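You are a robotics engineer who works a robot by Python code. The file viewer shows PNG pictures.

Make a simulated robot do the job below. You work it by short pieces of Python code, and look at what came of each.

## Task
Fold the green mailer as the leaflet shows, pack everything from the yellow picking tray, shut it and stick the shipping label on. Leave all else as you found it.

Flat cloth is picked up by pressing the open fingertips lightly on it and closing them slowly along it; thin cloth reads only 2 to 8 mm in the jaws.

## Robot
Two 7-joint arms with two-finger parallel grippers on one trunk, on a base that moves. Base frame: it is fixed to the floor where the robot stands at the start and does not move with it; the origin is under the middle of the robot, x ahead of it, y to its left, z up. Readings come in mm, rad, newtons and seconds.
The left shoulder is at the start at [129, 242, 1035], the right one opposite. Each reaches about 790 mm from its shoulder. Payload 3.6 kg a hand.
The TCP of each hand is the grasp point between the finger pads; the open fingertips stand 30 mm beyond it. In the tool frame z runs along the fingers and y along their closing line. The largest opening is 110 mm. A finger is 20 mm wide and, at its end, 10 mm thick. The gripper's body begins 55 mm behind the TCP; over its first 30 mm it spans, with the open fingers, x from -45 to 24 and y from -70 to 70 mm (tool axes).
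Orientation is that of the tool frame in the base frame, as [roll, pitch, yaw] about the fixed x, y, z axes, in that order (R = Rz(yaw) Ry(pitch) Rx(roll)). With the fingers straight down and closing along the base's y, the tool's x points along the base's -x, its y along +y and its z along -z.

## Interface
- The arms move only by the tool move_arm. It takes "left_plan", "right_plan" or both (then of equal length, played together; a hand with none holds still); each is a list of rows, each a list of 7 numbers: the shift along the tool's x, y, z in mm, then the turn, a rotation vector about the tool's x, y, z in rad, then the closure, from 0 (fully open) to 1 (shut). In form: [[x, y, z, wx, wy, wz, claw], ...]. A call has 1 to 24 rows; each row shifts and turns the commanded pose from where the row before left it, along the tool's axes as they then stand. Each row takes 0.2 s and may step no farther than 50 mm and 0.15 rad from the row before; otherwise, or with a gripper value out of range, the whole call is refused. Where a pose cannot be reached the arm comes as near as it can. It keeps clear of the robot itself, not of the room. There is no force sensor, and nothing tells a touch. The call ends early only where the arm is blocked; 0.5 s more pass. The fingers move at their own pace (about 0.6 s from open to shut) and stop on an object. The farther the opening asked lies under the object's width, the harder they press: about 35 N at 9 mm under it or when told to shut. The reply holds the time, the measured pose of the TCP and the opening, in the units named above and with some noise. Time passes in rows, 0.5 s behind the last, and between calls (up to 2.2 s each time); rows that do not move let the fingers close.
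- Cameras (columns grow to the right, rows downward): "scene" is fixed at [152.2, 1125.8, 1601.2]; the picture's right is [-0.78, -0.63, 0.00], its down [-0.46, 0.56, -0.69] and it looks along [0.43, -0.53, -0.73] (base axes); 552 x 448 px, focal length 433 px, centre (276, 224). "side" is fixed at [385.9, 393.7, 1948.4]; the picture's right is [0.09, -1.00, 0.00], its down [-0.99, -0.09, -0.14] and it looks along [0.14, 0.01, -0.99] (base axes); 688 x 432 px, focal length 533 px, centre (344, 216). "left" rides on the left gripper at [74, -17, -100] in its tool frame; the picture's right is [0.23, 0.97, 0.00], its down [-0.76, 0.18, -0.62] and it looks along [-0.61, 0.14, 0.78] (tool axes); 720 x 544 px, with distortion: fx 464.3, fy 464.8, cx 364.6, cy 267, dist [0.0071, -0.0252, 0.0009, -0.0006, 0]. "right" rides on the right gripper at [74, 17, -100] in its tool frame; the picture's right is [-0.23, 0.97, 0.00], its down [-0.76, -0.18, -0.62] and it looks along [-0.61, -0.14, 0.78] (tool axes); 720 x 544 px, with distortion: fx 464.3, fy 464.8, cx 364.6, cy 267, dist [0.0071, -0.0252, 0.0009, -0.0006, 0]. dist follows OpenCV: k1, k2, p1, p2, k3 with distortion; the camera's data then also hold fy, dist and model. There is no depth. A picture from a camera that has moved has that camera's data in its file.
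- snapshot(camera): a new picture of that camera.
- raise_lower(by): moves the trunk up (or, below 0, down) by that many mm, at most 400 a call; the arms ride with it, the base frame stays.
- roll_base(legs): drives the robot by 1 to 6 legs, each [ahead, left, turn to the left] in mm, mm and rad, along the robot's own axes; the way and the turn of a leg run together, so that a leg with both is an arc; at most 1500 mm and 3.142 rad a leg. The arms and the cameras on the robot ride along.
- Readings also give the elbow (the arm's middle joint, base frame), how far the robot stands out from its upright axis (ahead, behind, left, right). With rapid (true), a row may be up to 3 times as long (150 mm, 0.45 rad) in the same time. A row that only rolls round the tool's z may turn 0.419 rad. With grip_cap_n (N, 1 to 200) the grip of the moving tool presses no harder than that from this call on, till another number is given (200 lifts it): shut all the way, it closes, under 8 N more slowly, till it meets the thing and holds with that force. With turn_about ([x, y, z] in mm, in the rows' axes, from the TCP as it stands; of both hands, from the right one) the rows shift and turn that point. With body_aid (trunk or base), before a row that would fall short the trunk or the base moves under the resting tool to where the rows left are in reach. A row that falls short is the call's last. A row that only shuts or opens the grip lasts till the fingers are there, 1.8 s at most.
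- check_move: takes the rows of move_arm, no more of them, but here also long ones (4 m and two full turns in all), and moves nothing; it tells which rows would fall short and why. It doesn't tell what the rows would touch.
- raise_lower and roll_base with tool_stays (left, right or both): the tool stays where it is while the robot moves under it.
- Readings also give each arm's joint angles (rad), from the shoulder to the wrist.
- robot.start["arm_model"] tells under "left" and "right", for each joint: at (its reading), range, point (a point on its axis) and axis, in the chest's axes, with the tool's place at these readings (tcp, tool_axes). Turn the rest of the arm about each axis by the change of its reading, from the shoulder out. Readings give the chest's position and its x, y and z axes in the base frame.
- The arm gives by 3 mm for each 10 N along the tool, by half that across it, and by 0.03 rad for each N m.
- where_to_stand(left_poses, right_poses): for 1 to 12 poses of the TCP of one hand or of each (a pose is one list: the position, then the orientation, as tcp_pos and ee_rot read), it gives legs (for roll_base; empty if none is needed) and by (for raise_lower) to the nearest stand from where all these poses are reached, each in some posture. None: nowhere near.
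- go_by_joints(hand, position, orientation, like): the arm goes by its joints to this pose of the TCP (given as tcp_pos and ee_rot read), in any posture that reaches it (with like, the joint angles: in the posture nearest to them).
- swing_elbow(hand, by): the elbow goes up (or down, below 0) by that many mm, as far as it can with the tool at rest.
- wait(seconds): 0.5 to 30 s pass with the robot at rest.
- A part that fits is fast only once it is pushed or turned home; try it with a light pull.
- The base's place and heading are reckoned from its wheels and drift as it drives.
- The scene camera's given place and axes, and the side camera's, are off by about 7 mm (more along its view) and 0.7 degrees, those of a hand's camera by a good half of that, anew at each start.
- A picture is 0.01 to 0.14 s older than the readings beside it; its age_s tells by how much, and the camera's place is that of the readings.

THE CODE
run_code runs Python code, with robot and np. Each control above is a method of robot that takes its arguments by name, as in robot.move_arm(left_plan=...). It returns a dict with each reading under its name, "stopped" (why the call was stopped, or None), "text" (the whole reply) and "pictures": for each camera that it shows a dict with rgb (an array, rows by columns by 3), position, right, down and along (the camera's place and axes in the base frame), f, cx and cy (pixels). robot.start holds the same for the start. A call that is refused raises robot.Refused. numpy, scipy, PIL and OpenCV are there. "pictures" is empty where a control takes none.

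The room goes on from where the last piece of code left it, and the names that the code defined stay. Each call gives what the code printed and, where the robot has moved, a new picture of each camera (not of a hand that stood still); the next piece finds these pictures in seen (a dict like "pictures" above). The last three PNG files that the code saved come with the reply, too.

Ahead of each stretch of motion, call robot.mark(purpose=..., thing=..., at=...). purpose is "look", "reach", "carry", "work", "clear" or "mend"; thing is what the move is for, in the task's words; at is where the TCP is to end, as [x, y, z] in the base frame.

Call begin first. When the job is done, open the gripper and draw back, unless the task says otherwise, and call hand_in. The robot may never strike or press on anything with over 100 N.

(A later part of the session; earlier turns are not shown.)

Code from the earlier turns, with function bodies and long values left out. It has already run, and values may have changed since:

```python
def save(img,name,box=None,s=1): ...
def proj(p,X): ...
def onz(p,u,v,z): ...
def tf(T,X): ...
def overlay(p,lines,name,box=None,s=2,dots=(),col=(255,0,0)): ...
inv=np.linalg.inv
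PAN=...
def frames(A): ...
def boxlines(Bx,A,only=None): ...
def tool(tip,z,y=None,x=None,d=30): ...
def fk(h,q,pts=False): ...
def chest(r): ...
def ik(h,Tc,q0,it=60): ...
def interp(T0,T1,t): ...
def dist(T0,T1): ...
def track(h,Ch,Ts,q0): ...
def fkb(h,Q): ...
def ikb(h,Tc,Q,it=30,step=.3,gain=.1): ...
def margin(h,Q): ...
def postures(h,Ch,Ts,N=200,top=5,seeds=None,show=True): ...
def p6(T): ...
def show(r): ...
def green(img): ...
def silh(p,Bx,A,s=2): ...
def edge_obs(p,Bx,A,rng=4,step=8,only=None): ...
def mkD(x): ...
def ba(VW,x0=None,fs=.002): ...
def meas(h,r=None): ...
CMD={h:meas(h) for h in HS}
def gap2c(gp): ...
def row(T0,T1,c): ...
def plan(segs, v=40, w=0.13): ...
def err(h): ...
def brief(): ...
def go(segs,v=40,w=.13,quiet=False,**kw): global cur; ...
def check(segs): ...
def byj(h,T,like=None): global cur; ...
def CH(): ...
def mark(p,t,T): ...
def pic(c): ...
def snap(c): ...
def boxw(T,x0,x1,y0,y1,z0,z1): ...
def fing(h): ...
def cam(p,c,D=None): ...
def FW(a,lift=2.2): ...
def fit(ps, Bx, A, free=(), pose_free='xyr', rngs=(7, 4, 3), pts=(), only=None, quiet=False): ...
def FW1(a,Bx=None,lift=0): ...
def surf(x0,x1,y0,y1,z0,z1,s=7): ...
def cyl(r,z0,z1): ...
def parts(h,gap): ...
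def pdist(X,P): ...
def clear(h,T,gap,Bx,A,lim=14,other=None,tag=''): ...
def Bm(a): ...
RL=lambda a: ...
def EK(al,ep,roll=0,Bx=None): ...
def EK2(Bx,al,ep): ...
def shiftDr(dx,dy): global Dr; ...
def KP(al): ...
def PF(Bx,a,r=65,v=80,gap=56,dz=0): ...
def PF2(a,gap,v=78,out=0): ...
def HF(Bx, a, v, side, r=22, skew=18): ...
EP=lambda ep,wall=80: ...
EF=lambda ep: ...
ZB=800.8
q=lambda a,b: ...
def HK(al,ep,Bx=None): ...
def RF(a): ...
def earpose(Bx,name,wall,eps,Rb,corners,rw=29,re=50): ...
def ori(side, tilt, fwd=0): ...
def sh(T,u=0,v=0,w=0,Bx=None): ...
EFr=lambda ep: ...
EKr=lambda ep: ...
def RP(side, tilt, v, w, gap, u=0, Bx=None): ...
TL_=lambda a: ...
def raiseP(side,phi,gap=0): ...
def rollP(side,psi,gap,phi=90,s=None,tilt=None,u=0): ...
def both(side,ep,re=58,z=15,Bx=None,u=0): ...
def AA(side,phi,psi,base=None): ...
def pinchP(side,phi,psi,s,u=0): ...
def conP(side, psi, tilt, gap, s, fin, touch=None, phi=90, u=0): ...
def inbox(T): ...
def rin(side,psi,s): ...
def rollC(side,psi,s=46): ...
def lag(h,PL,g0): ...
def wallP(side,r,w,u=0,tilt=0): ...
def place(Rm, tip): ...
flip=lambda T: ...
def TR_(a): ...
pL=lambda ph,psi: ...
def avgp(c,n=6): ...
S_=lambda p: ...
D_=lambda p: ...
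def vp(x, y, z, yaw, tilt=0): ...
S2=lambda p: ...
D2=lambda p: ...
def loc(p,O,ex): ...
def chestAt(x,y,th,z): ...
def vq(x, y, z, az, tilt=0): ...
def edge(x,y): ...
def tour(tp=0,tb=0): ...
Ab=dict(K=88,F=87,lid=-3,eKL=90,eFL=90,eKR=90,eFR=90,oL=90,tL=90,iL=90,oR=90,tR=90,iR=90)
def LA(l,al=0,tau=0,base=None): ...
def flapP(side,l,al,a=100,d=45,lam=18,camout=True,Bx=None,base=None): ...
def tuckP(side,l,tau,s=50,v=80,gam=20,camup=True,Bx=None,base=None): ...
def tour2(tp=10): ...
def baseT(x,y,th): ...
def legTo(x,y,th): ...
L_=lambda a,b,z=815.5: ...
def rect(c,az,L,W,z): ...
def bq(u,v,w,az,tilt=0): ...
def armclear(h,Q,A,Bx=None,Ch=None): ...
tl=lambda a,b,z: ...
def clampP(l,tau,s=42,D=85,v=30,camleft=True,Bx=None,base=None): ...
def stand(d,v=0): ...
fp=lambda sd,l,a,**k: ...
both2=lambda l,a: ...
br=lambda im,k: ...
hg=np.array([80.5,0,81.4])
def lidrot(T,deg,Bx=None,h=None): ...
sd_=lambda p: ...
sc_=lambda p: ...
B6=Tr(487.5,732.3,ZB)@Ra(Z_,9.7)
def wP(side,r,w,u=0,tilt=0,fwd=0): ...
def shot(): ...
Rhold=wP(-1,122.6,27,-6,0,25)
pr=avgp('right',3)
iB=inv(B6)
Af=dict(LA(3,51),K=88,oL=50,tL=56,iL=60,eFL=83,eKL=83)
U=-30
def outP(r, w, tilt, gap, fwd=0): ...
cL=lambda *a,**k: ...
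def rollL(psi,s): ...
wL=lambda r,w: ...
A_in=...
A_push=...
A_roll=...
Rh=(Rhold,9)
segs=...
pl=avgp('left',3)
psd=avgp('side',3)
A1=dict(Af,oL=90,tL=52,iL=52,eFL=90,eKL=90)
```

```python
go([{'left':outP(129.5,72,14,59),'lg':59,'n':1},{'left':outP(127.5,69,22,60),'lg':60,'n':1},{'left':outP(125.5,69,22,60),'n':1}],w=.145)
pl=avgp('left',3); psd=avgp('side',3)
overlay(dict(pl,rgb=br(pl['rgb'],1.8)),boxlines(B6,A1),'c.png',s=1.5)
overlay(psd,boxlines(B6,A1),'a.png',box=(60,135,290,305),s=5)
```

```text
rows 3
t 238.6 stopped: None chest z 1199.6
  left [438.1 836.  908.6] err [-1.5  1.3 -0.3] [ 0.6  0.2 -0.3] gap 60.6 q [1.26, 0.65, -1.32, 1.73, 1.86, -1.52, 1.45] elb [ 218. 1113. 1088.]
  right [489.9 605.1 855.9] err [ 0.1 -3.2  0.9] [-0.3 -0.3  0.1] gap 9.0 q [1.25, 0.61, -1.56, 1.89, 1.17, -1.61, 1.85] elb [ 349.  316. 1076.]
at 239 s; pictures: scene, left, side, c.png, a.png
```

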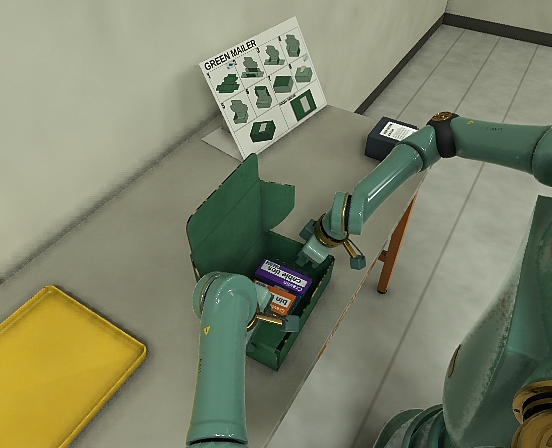

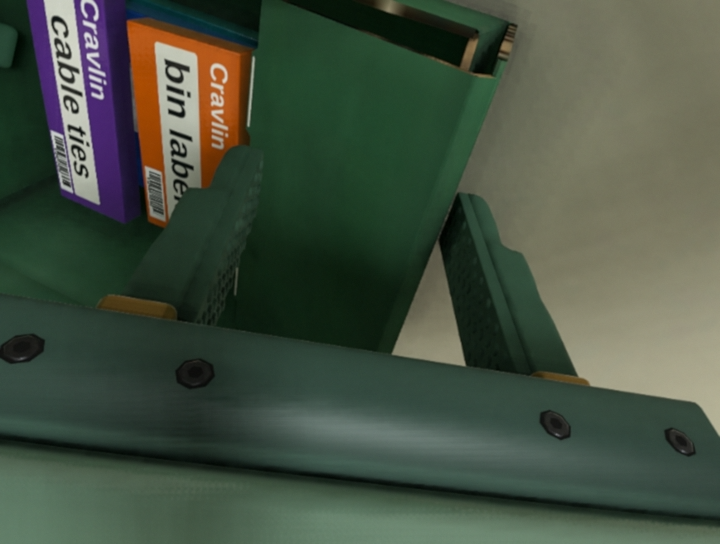

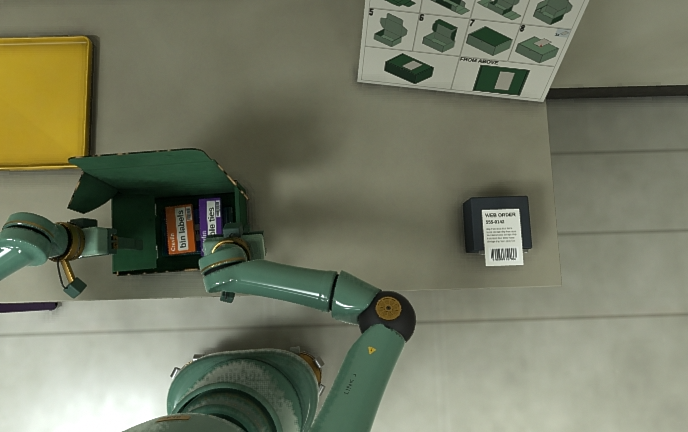

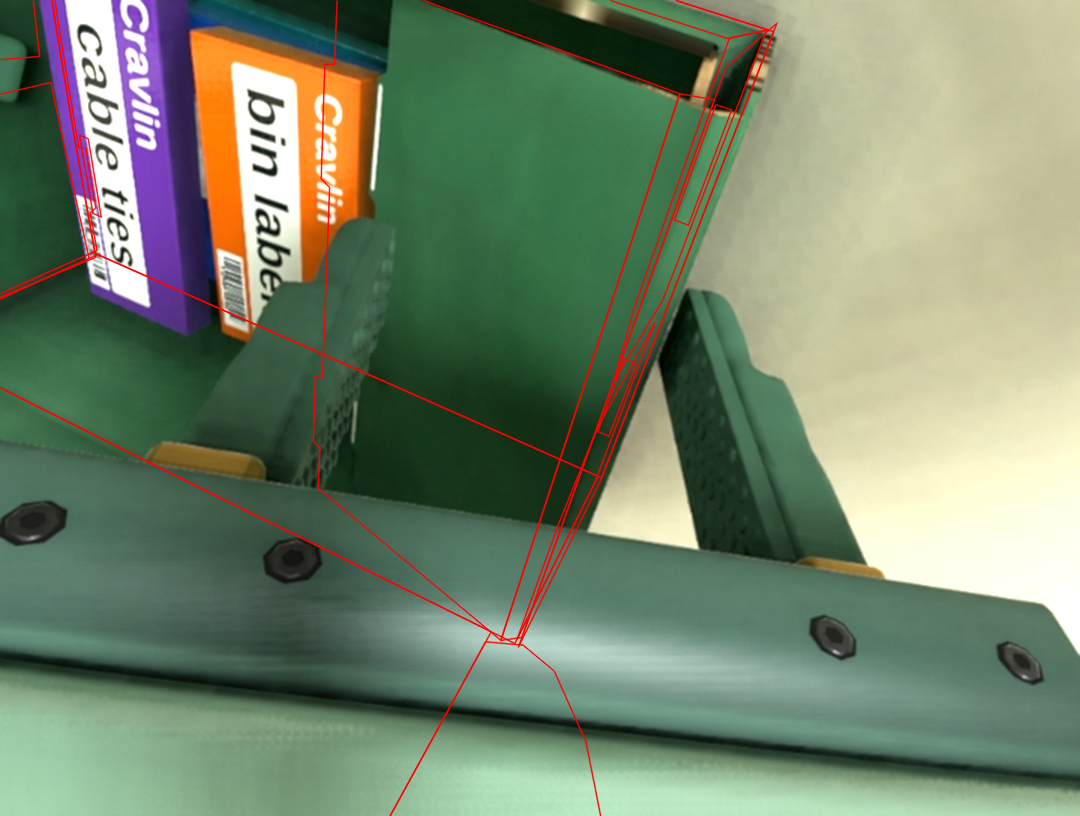

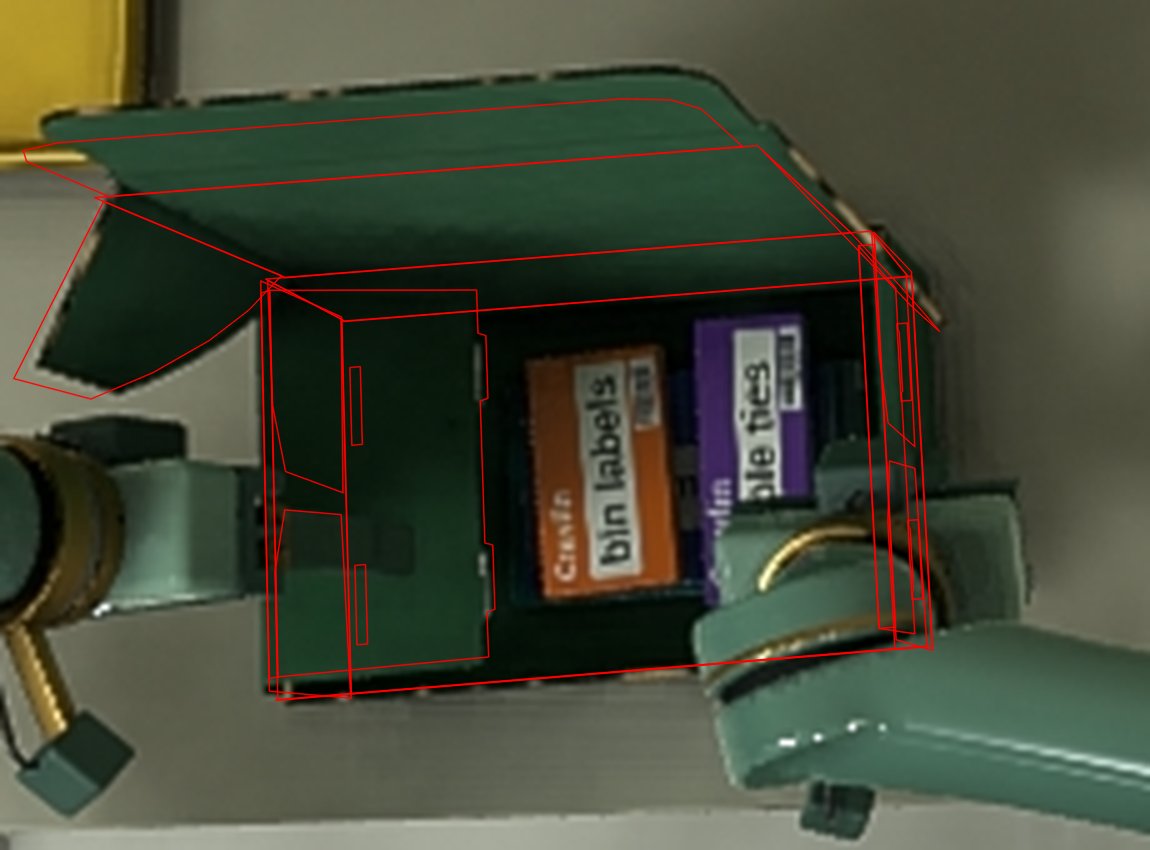

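```python
Rhold=sh(Rhold,v=3.5)
go([{'right':Rhold,'left':outP(124.5,69,22,60),'n':2}],w=.145)
pl=avgp('left',3); psd=avgp('side',3)
overlay(dict(pl,rgb=br(pl['rgb'],1.8)),boxlines(B6,A1),'c.png',s=1.5)
save(br(pl['rgb'],2.2),'b.png',box=(420,0,560,120),s=7)
save(br(psd['rgb'],2),'a.png',box=(60,135,290,305),s=5)
```

```text
rows 2
t 239.2 stopped: None chest z 1199.6
  left [439.4 835.5 908.8] err [-0.4  1.8 -0.1] [ 0.8  0.2 -0.1] gap 61.1 q [1.26, 0.65, -1.32, 1.72, 1.86, -1.52, 1.45] elb [ 221. 1112. 1090.]
  right [488.8 606.5 856.8] err [-0.4 -5.2  1.8] [-0.2 -0.4 -0.1] gap 9.0 q [1.25, 0.6, -1.56, 1.88, 1.17, -1.62, 1.86] elb [ 351.  321. 1077.]
at 239 s; pictures: scene, side, c.png, b.png, a.png
```

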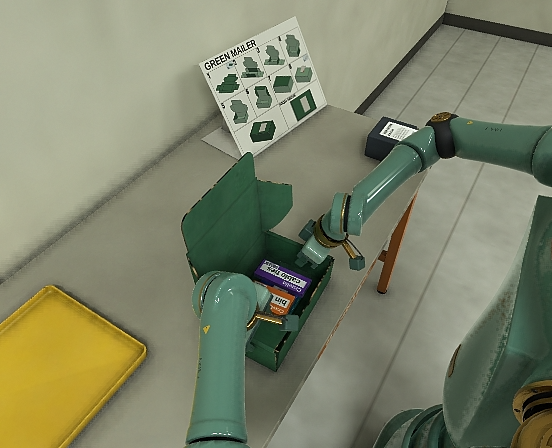

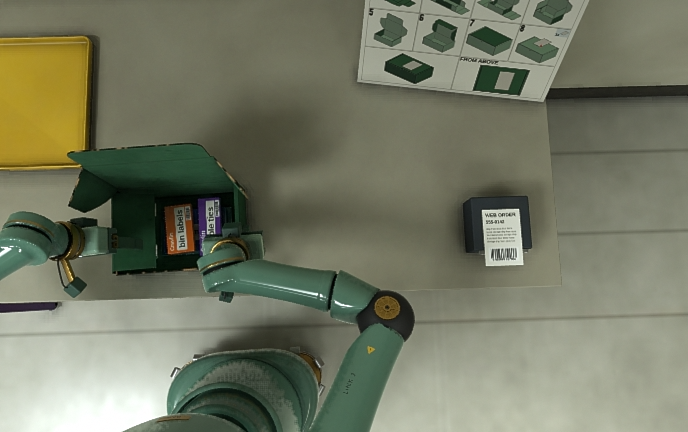

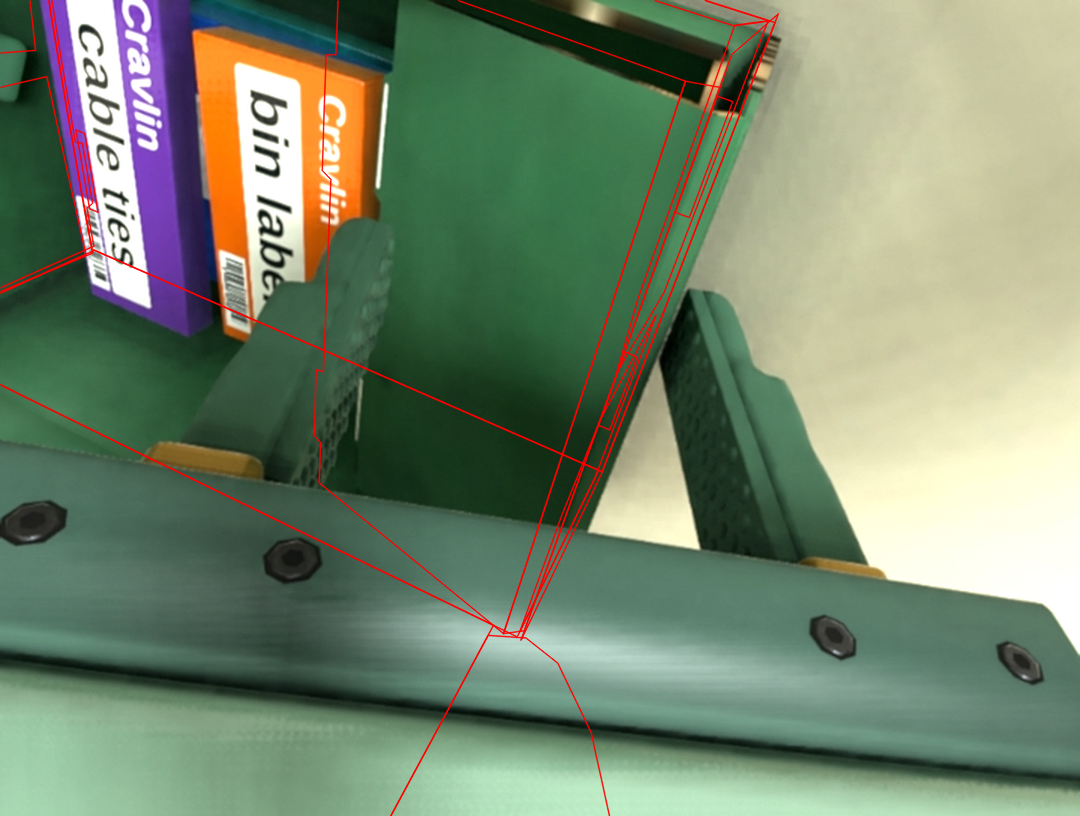

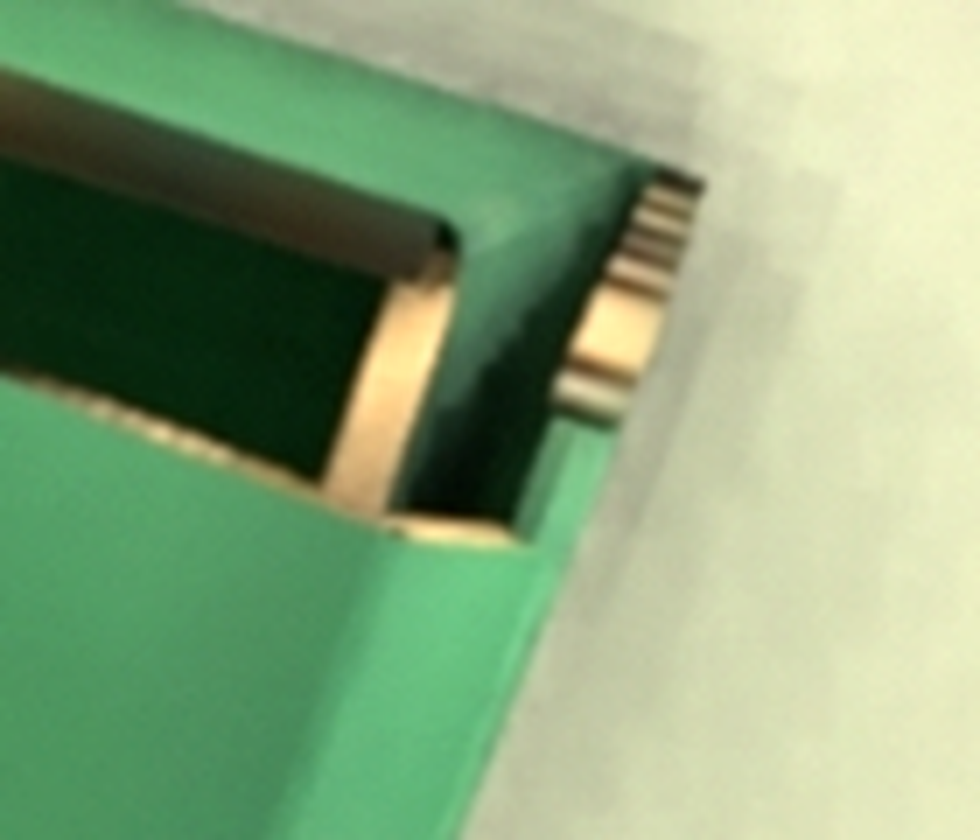

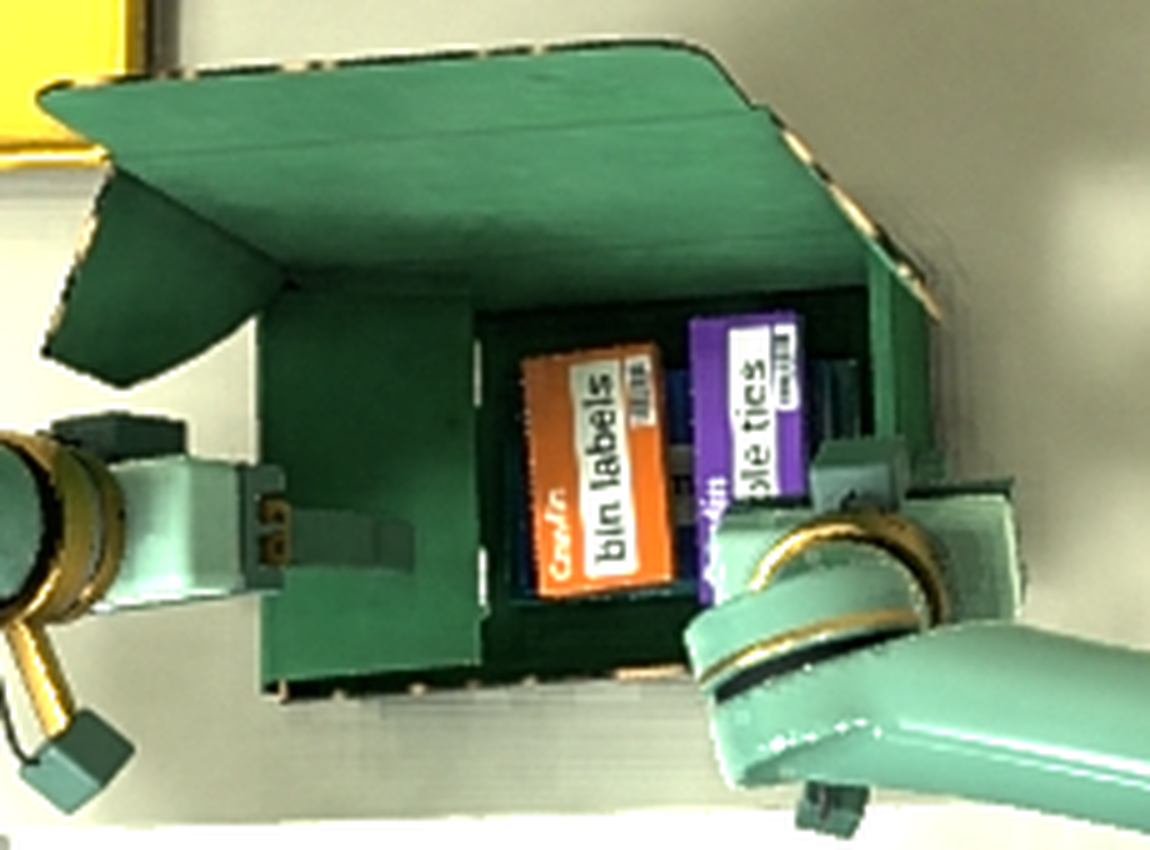

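```python
PL=[(outP(124.8,67,14,56),56),(outP(125,63,6,52),52),(outP(125,58,0,49),49),(outP(125,53,0,46),46)]
go(lag('left',PL,60),w=.145)
pl=avgp('left',3); psd=avgp('side',3)
overlay(dict(pl,rgb=br(pl['rgb'],1.8)),boxlines(B6,AA(1,90,130,A1)),'c.png',s=1.5)
save(br(psd['rgb'],2),'a.png',box=(60,135,290,305),s=5)
```

```text
rows 5
t 240.4 stopped: None chest z 1200.6
  left [441.2 830.1 883.1] err [ 0.5  2.3 -0.7] [0.2 0.2 0.2] gap 47.3 q [1.38, 0.45, -1.52, 1.62, 1.84, -1.81, 1.74] elb [ 265. 1064. 1104.]
  right [489.9 609.2 857. ] err [ 0.7 -2.5  2. ] [-0.1 -0.3 -0.1] gap 9.0 q [1.24, 0.6, -1.56, 1.88, 1.18, -1.61, 1.86] elb [ 349.  322. 1074.]
at 240 s; pictures: scene, left, side, c.png, a.png
```

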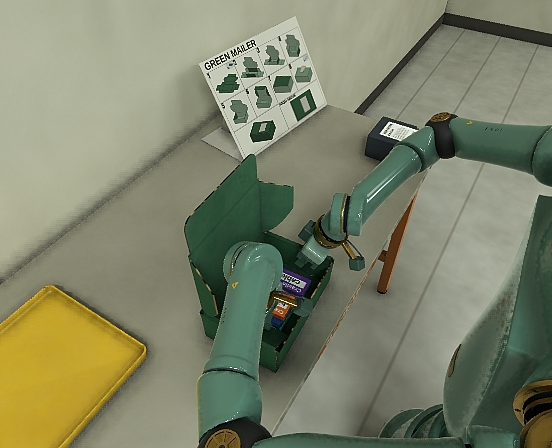

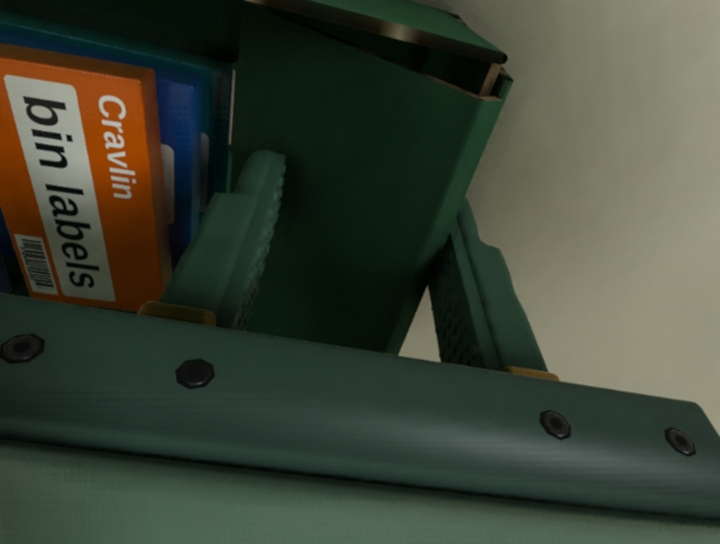

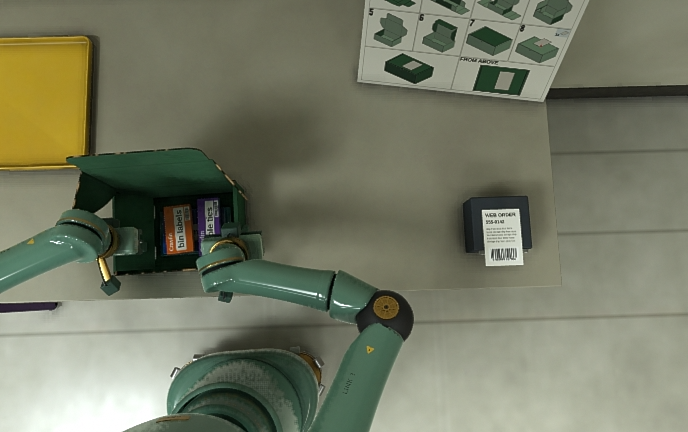

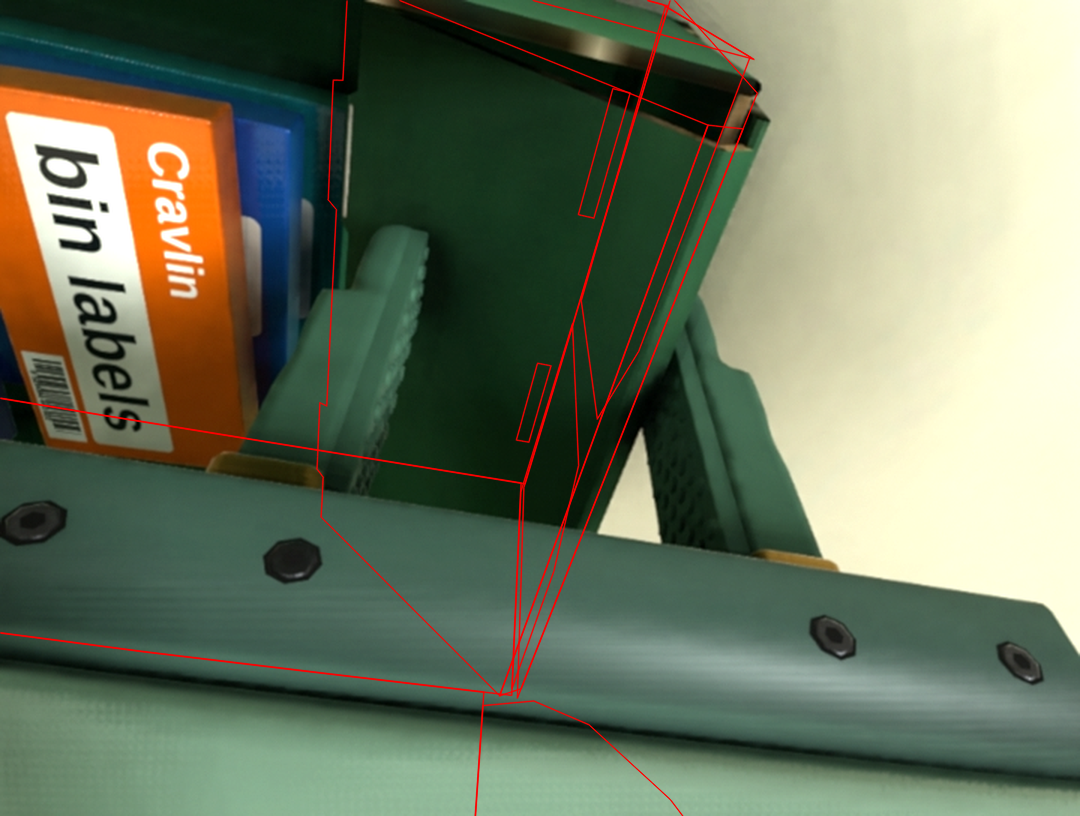

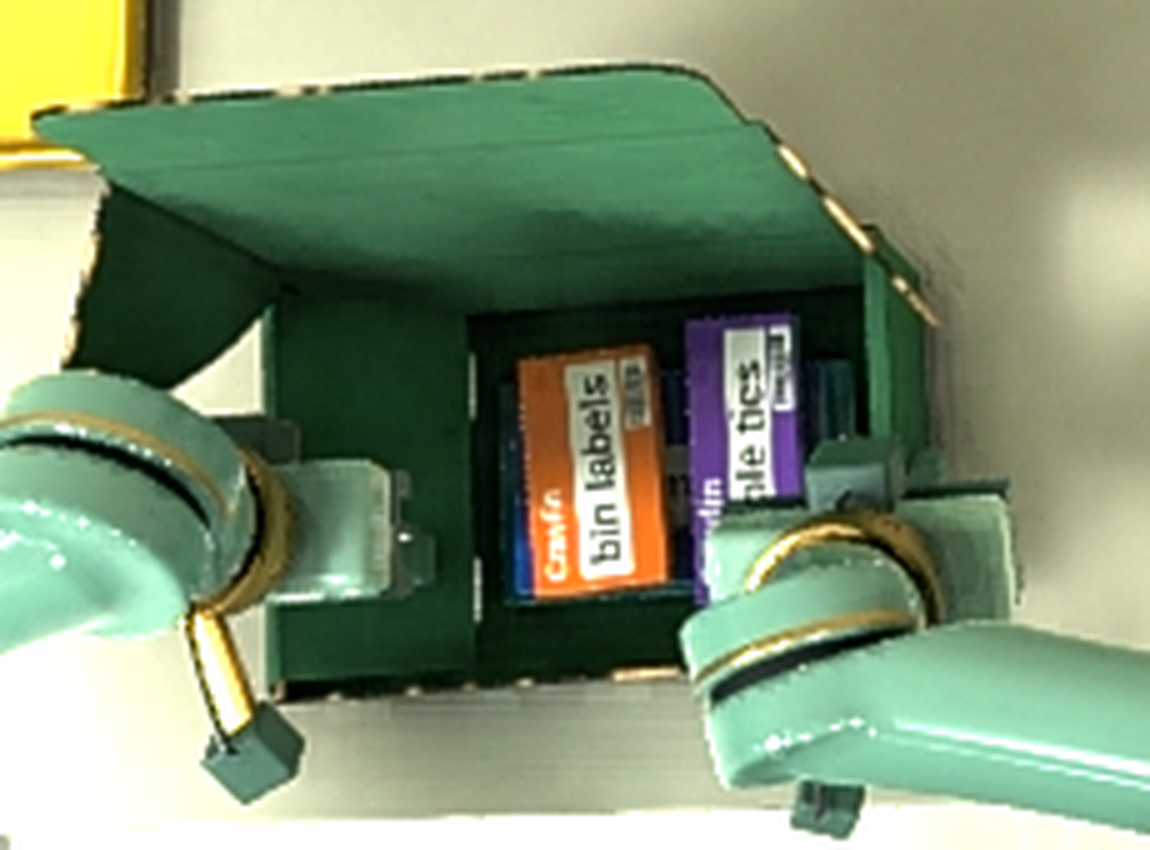

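```python
import inspect
brief()
```

```text
t 240.4 stopped: None chest z 1200.6
  left [441.2 830.1 883.1] err [ 0.5  2.3 -0.7] [0.2 0.2 0.2] gap 47.3 q [1.38, 0.45, -1.52, 1.62, 1.84, -1.81, 1.74] elb [ 265. 1064. 1104.]
  right [489.9 609.2 857. ] err [ 0.7 -2.5  2. ] [-0.1 -0.3 -0.1] gap 9.0 q [1.24, 0.6, -1.56, 1.88, 1.18, -1.61, 1.86] elb [ 349.  322. 1074.]
at 240 s; pictures: none, as the robot has not moved
```

```python
print([(inbox(T).tolist(),round(g,1)) for T,g in A_roll])
print(inbox(CMD['left']),inbox(meas('left')),inbox(CMD['right']),inbox(meas('right')),U,Ab,Af,hg)
pl=snap('left'); ps=snap('scene'); pd=snap('side')
save(pl['rgb'],'l.png'); save(ps['rgb'],'s.png'); save(pd['rgb'],'d.png')
```

```text
[([-30.0, 101.2, 71.4], 55.3), ([-30.0, 101.3, 61.9], 54.8), ([-30.0, 102.0, 51.6], 53.2), ([-30.0, 103.4, 40.4], 50.0), ([-30.0, 105.7, 30.1], 45.2), ([-30.0, 108.2, 22.3], 40.0), ([-30.0, 113.5, 11.0], 29), ([-30.0, 117.0, 8.0], 22), ([-30.0, 120.0, 8.0], 15), ([-30.0, 122.3, 8.0], 9)]
[-30. 102.  53.] [-29.2 104.3  52.3] [  -6.  -119.1   27. ] [  -5.6 -121.8   29.1] -30 {'K': 86, 'F': 86, 'lid': -1.6, 'eKL': 90, 'eFL': 90, 'eKR': 90, 'eFR': 90, 'oL': 90, 'tL': 90, 'iL': 90, 'oR': 90, 'tR': 90, 'iR': 90} {'K': 88, 'F': 86, 'lid': 3, 'eKL': 83, 'eFL': 83, 'eKR': 90, 'eFR': 90, 'oL': 50, 'tL': 56, 'iL': 60, 'oR': 90, 'tR': 90, 'iR': 90, 'dL': 51, 'dR': 51, 'tuck': 0} [80.5  0.  81.4]
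at 240 s; pictures: l.png, s.png, d.png
```

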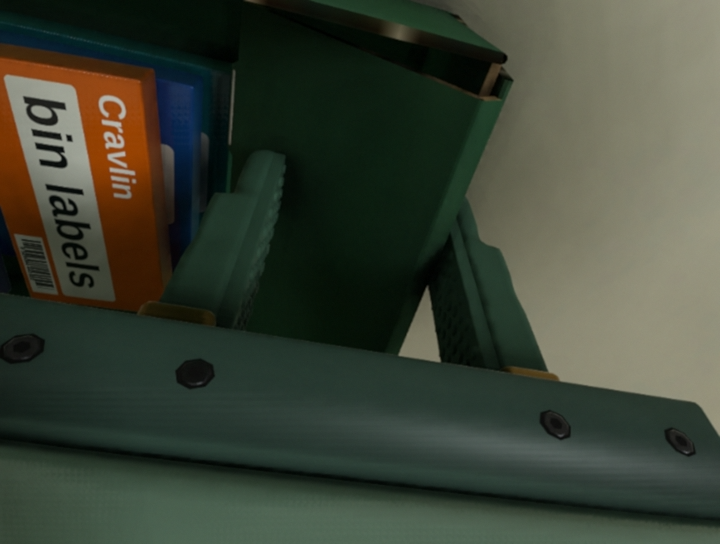

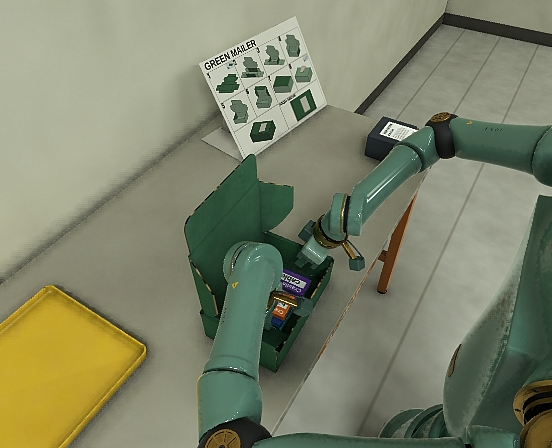

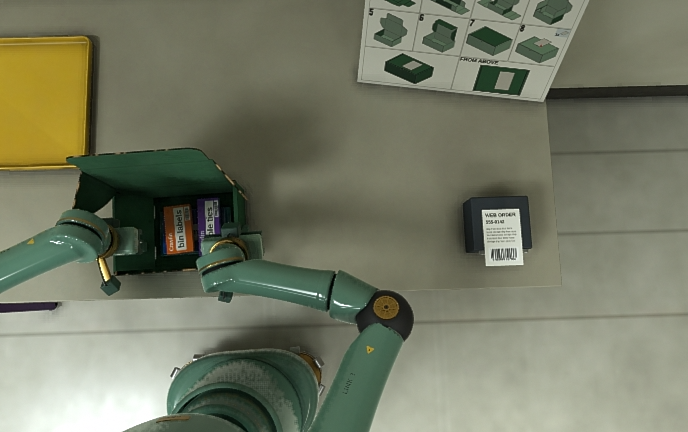

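```python
PL=[(sh(T,v=dv),g) for (T,g),dv in zip(A_roll[3:],[-4,-3.5,-3,-2,-1.5,-1,-0.5])]
PL[0]=(outP(125,41,0,45),45); PL[1]=(outP(125,30,0,42),42); PL[2]=(outP(125.3,22,0,37),37)
print([(inbox(T).tolist(),g) for T,g in PL])
mark('mend','left wall of the mailer',PL[-1][0])
go(lag('left',PL,46)+[{'lg':0,'n':2}])
pl=snap('left'); save(pl['rgb'],'l.png')
```

```text
[([-30.0, 102.5, 41.0], 45), ([-30.0, 104.0, 30.0], 42), ([-30.0, 106.8, 22.0], 37), ([-30.0, 111.5, 11.0], 29), ([-30.0, 115.5, 8.0], 22), ([-30.0, 119.0, 8.0], 15), ([-30.0, 121.8, 8.0], 9)]
rows 10
t 242.5 stopped: None chest z 1200.6
  left [438.  848.3 837.9] err [ 0.6  1.  -0.9] [0.1 0.2 0. ] gap 8.8 q [1.29, 0.48, -1.52, 1.58, 1.72, -1.72, 1.64] elb [ 248. 1067. 1079.]
  right [489.6 609.1 857. ] err [ 0.4 -2.6  2. ] [-0.2 -0.2 -0.1] gap 9.0 q [1.24, 0.6, -1.56, 1.88, 1.18, -1.62, 1.86] elb [ 349.  322. 1074.]
at 243 s; pictures: scene, left, side, l.png
```

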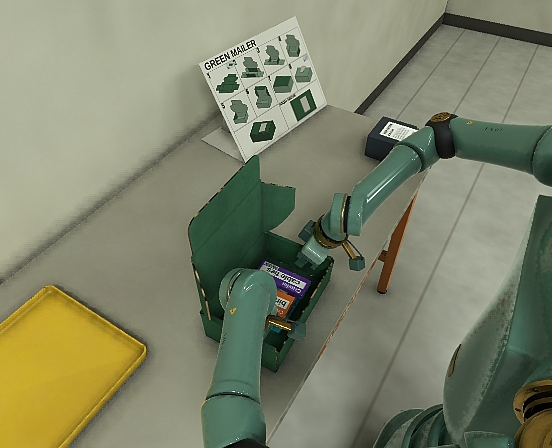

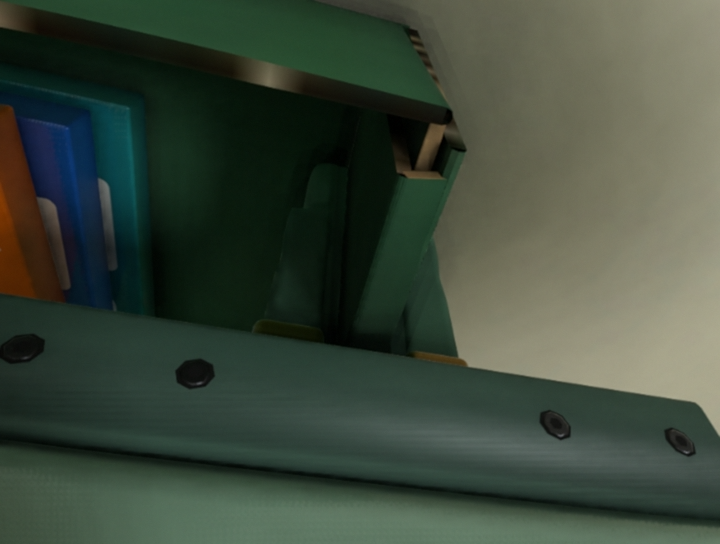

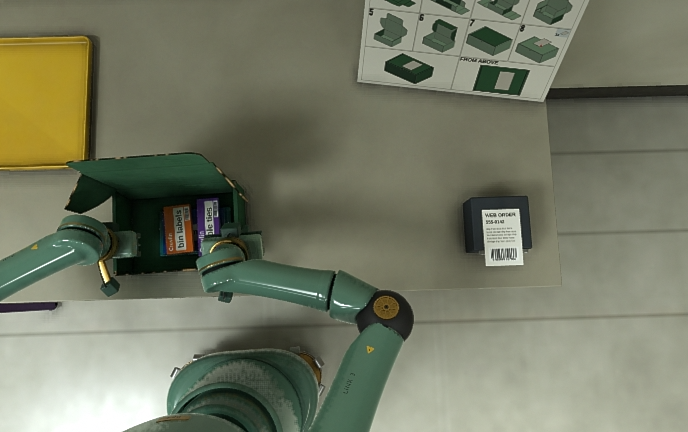

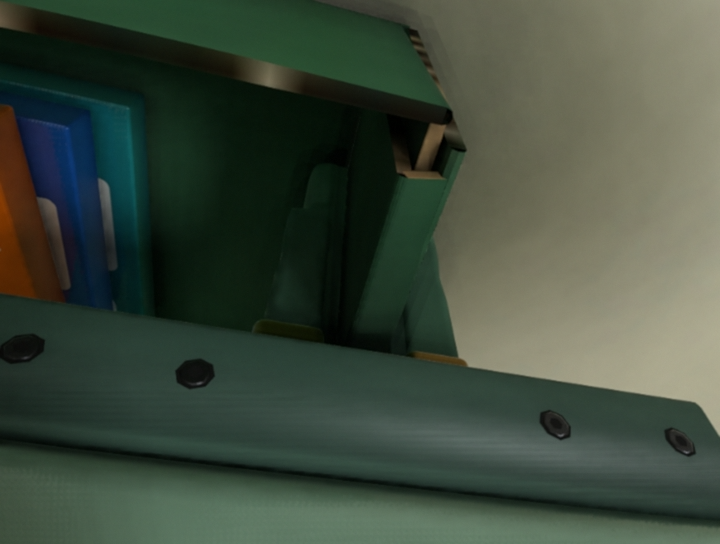

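```python
pl=avgp('left',6); save(br(pl['rgb'],3),'l.png',(240,60,520,360),3)
print(inbox(meas('left')))
X=[tf(B6,[u,118,1]) for u in(-56,-30)]
print(proj(pl,X))
pr=avgp('right',6); save(br(pr['rgb'],2),'r.png')
```

```text
[-29.3 122.7   7.1]
[[361.  100.7]
 [343.5 178. ]]
at 243 s; pictures: l.png, r.png
```

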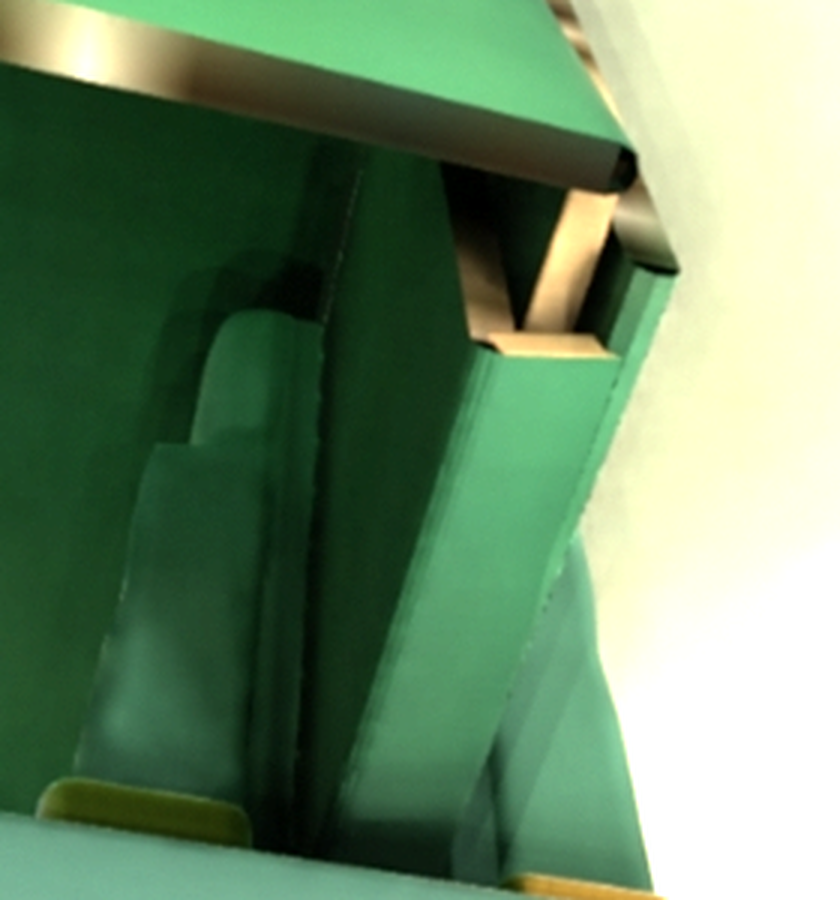

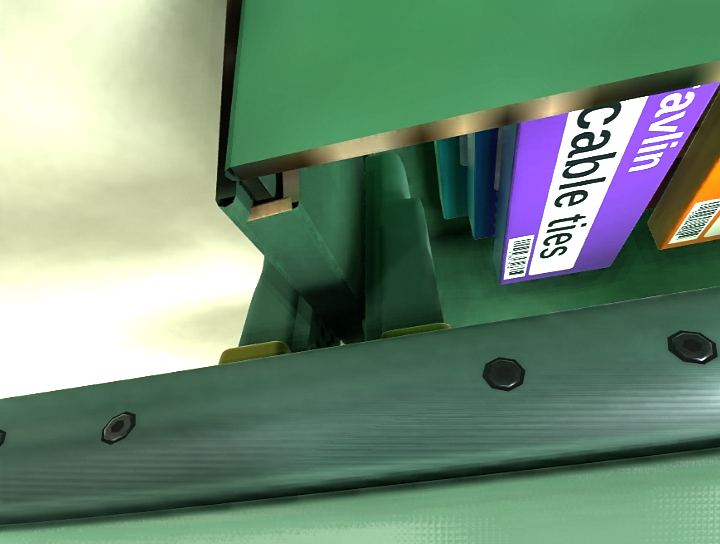

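```python
T1=wP(1,122.6,50,-22,0,10); T2=wP(1,123,95,-8,0,23); T3=wP(1,131.2,94,-6,0,25); T4=wP(1,131.2,84,-6,0,25); T5=wP(1,131.2,78,-6,0,25)
Anow=dict(Ab,K=88,lid=1,dL=55,dR=51,tuck=0)
for T in (T1,T2,T3,T5): clear('left',T,20,B6,Anow,other=(meas('right'),9))
mark('work','left wall of the mailer',T5)
go([{'lg':20,'n':1},{'left':T1},{'left':T2},{'left':T3},{'left':T4},{'left':T5},{'n':1}])
print(inbox(meas('left')))
pl=avgp('left',6); save(br(pl['rgb'],3),'l.png',(150,60,520,360),2.5)
```

```text
f+/eFL 11, f+/oL 9, f+/tL 9, f-/eFL 9, f-/oL 11, f-/tL 4, f-/iL 4, hands 120
 f+/oL 13, f+/tL 13, f-/oL 14, f-/tL 9, f-/iL 9, hands 121
 f-/oL 8, f-/tL 7, f-/iL 7, hands 129
 f-/eFL 3, f-/oL 2, f-/tL 0, f-/iL 1, hands 129
rows 9
t 244.8 stopped: None chest z 1200.6
  left [446.7 858.3 912.7] err [-0.3 -0.2  6.7] [ 0.1 -0.5  0.1] gap 19.8 q [1.35, 0.62, -1.53, 1.97, 1.33, -1.73, 1.92] elb [ 226. 1106. 1105.]
  right [488.6 610.7 856.8] err [-0.6 -1.   1.8] [ 0.1 -0.1 -0.2] gap 9.0 q [1.24, 0.59, -1.56, 1.87, 1.17, -1.61, 1.86] elb [ 353.  325. 1075.]
[ -6.  131.1  84.8]
at 245 s; pictures: scene, right, left, side, l.png
```

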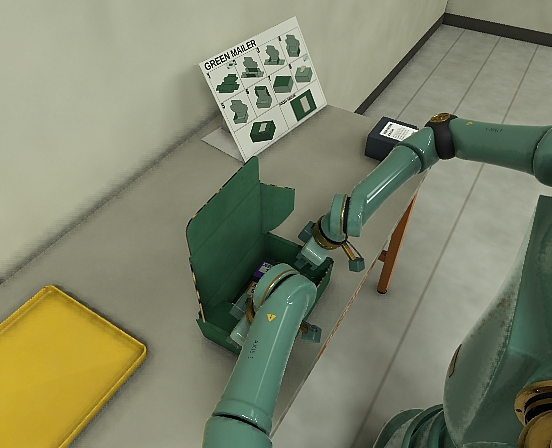

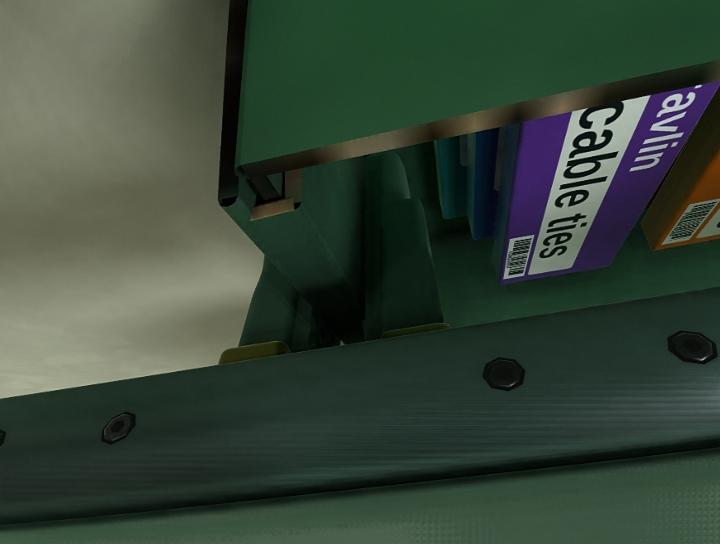

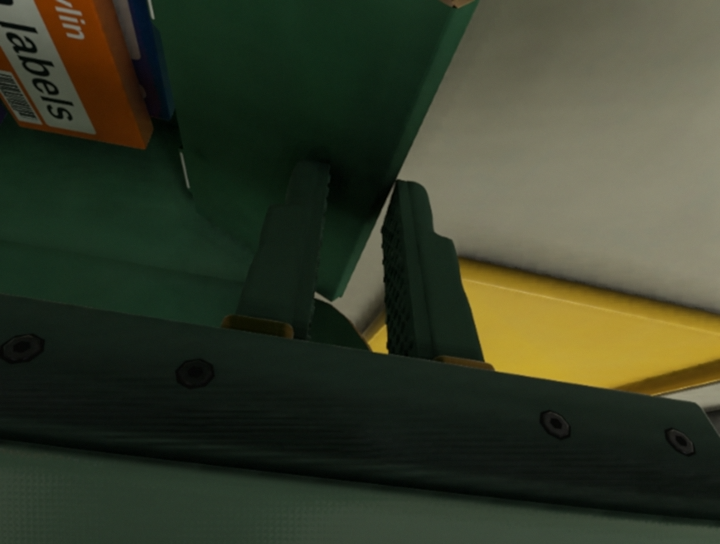

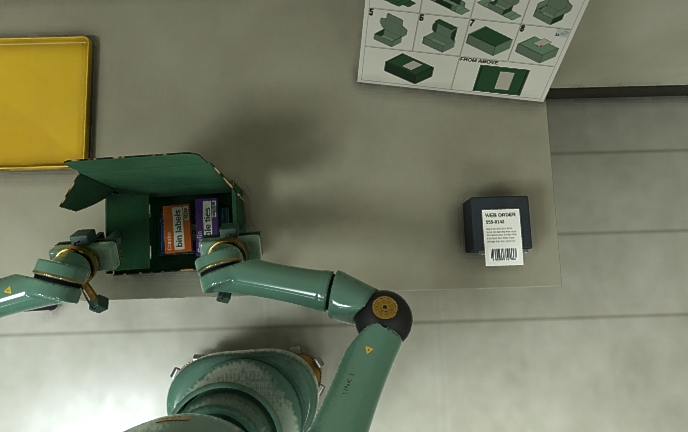

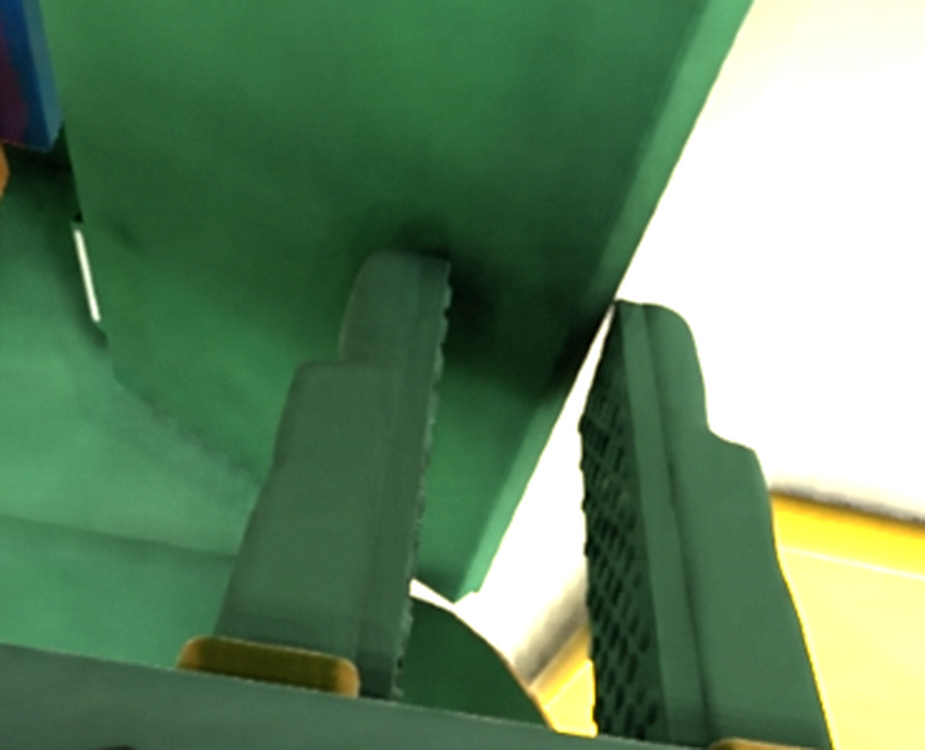

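```python
import linecache
ks=[k for k in linecache.cache if not k.startswith('/usr') and not k.startswith('/opt') and 'site-packages' not in k]
for k,v in PAN.items(): print(k,v)
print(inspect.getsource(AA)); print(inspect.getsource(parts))
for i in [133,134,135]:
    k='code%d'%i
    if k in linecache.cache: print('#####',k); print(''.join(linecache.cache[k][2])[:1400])
pl=avgp('left',4); psd=avgp('side',4); psc=avgp('scene',4)
A1=dict(Af,oL=80,tL=60,iL=70,eFL=88,eKL=88,lid=0)
_,A2=fit([pl,psd,psc],B6,A1,free=('oL','tL','iL'),pose_free='',only=('oL','tL','iL'),rngs=(12,7,4,3))
overlay(dict(pl,rgb=br(pl['rgb'],1.8)),boxlines(B6,A2)+fing('left'),'c.png',s=1.5)
overlay(psd,boxlines(B6,A2),'a.png',box=(40,135,270,305),s=5)
```

```text
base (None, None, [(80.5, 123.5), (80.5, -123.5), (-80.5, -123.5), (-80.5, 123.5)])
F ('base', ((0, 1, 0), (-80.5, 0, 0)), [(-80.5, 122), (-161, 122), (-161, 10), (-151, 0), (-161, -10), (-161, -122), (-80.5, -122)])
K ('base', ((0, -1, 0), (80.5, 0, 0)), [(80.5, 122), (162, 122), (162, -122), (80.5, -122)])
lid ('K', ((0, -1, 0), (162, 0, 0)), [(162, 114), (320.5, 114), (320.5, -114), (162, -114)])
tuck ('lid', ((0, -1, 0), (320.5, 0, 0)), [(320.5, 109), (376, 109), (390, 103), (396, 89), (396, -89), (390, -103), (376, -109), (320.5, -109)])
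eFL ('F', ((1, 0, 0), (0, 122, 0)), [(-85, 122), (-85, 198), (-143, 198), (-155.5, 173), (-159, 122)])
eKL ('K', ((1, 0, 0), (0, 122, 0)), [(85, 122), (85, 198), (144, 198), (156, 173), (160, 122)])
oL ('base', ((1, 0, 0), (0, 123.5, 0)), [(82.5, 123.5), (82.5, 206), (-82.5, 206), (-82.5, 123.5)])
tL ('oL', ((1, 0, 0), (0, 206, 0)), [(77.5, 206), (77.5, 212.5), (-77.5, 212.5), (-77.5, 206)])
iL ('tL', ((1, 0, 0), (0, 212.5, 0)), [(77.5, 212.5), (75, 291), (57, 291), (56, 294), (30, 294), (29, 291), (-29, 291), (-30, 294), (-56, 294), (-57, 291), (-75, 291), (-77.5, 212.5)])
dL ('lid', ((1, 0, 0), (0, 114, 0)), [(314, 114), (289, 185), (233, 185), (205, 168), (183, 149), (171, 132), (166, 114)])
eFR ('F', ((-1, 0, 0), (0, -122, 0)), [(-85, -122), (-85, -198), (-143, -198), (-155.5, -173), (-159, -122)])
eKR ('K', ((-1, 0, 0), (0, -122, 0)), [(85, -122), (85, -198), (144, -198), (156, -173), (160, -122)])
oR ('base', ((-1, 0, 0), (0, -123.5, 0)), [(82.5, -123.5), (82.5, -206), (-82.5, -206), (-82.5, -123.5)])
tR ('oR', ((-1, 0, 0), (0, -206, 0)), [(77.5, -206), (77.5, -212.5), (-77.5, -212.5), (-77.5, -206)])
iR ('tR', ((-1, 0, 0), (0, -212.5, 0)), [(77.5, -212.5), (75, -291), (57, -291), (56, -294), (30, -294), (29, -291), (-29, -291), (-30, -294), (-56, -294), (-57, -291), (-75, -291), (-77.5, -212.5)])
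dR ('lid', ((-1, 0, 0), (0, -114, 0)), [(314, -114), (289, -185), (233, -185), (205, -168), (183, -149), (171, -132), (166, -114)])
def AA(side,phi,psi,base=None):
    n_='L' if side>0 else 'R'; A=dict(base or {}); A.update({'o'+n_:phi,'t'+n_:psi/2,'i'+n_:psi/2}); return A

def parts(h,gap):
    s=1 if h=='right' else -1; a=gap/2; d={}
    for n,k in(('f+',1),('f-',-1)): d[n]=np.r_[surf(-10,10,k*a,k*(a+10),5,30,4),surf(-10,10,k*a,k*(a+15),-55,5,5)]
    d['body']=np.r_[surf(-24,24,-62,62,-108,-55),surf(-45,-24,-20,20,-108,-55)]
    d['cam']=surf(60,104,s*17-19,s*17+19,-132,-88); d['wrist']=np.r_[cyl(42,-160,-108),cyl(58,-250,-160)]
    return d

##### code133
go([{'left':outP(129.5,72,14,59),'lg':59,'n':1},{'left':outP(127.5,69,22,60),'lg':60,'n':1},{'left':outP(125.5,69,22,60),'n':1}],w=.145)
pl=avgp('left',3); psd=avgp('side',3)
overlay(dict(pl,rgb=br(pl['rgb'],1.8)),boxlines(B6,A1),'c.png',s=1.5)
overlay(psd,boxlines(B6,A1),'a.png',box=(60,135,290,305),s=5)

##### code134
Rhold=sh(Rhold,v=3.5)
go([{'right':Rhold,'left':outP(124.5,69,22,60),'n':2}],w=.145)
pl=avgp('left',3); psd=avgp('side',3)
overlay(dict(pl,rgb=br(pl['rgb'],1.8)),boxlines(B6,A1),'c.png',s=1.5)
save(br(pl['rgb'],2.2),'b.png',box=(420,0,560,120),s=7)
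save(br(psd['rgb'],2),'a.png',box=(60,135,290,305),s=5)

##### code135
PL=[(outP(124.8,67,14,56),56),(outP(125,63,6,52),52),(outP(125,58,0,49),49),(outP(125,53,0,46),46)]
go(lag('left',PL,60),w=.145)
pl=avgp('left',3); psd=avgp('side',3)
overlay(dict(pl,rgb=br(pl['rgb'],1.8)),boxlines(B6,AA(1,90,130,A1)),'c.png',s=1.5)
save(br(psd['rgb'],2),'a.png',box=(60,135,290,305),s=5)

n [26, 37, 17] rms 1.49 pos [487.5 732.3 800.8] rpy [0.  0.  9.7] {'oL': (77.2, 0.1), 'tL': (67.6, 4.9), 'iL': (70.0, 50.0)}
at 245 s; pictures: c.png, a.png
```

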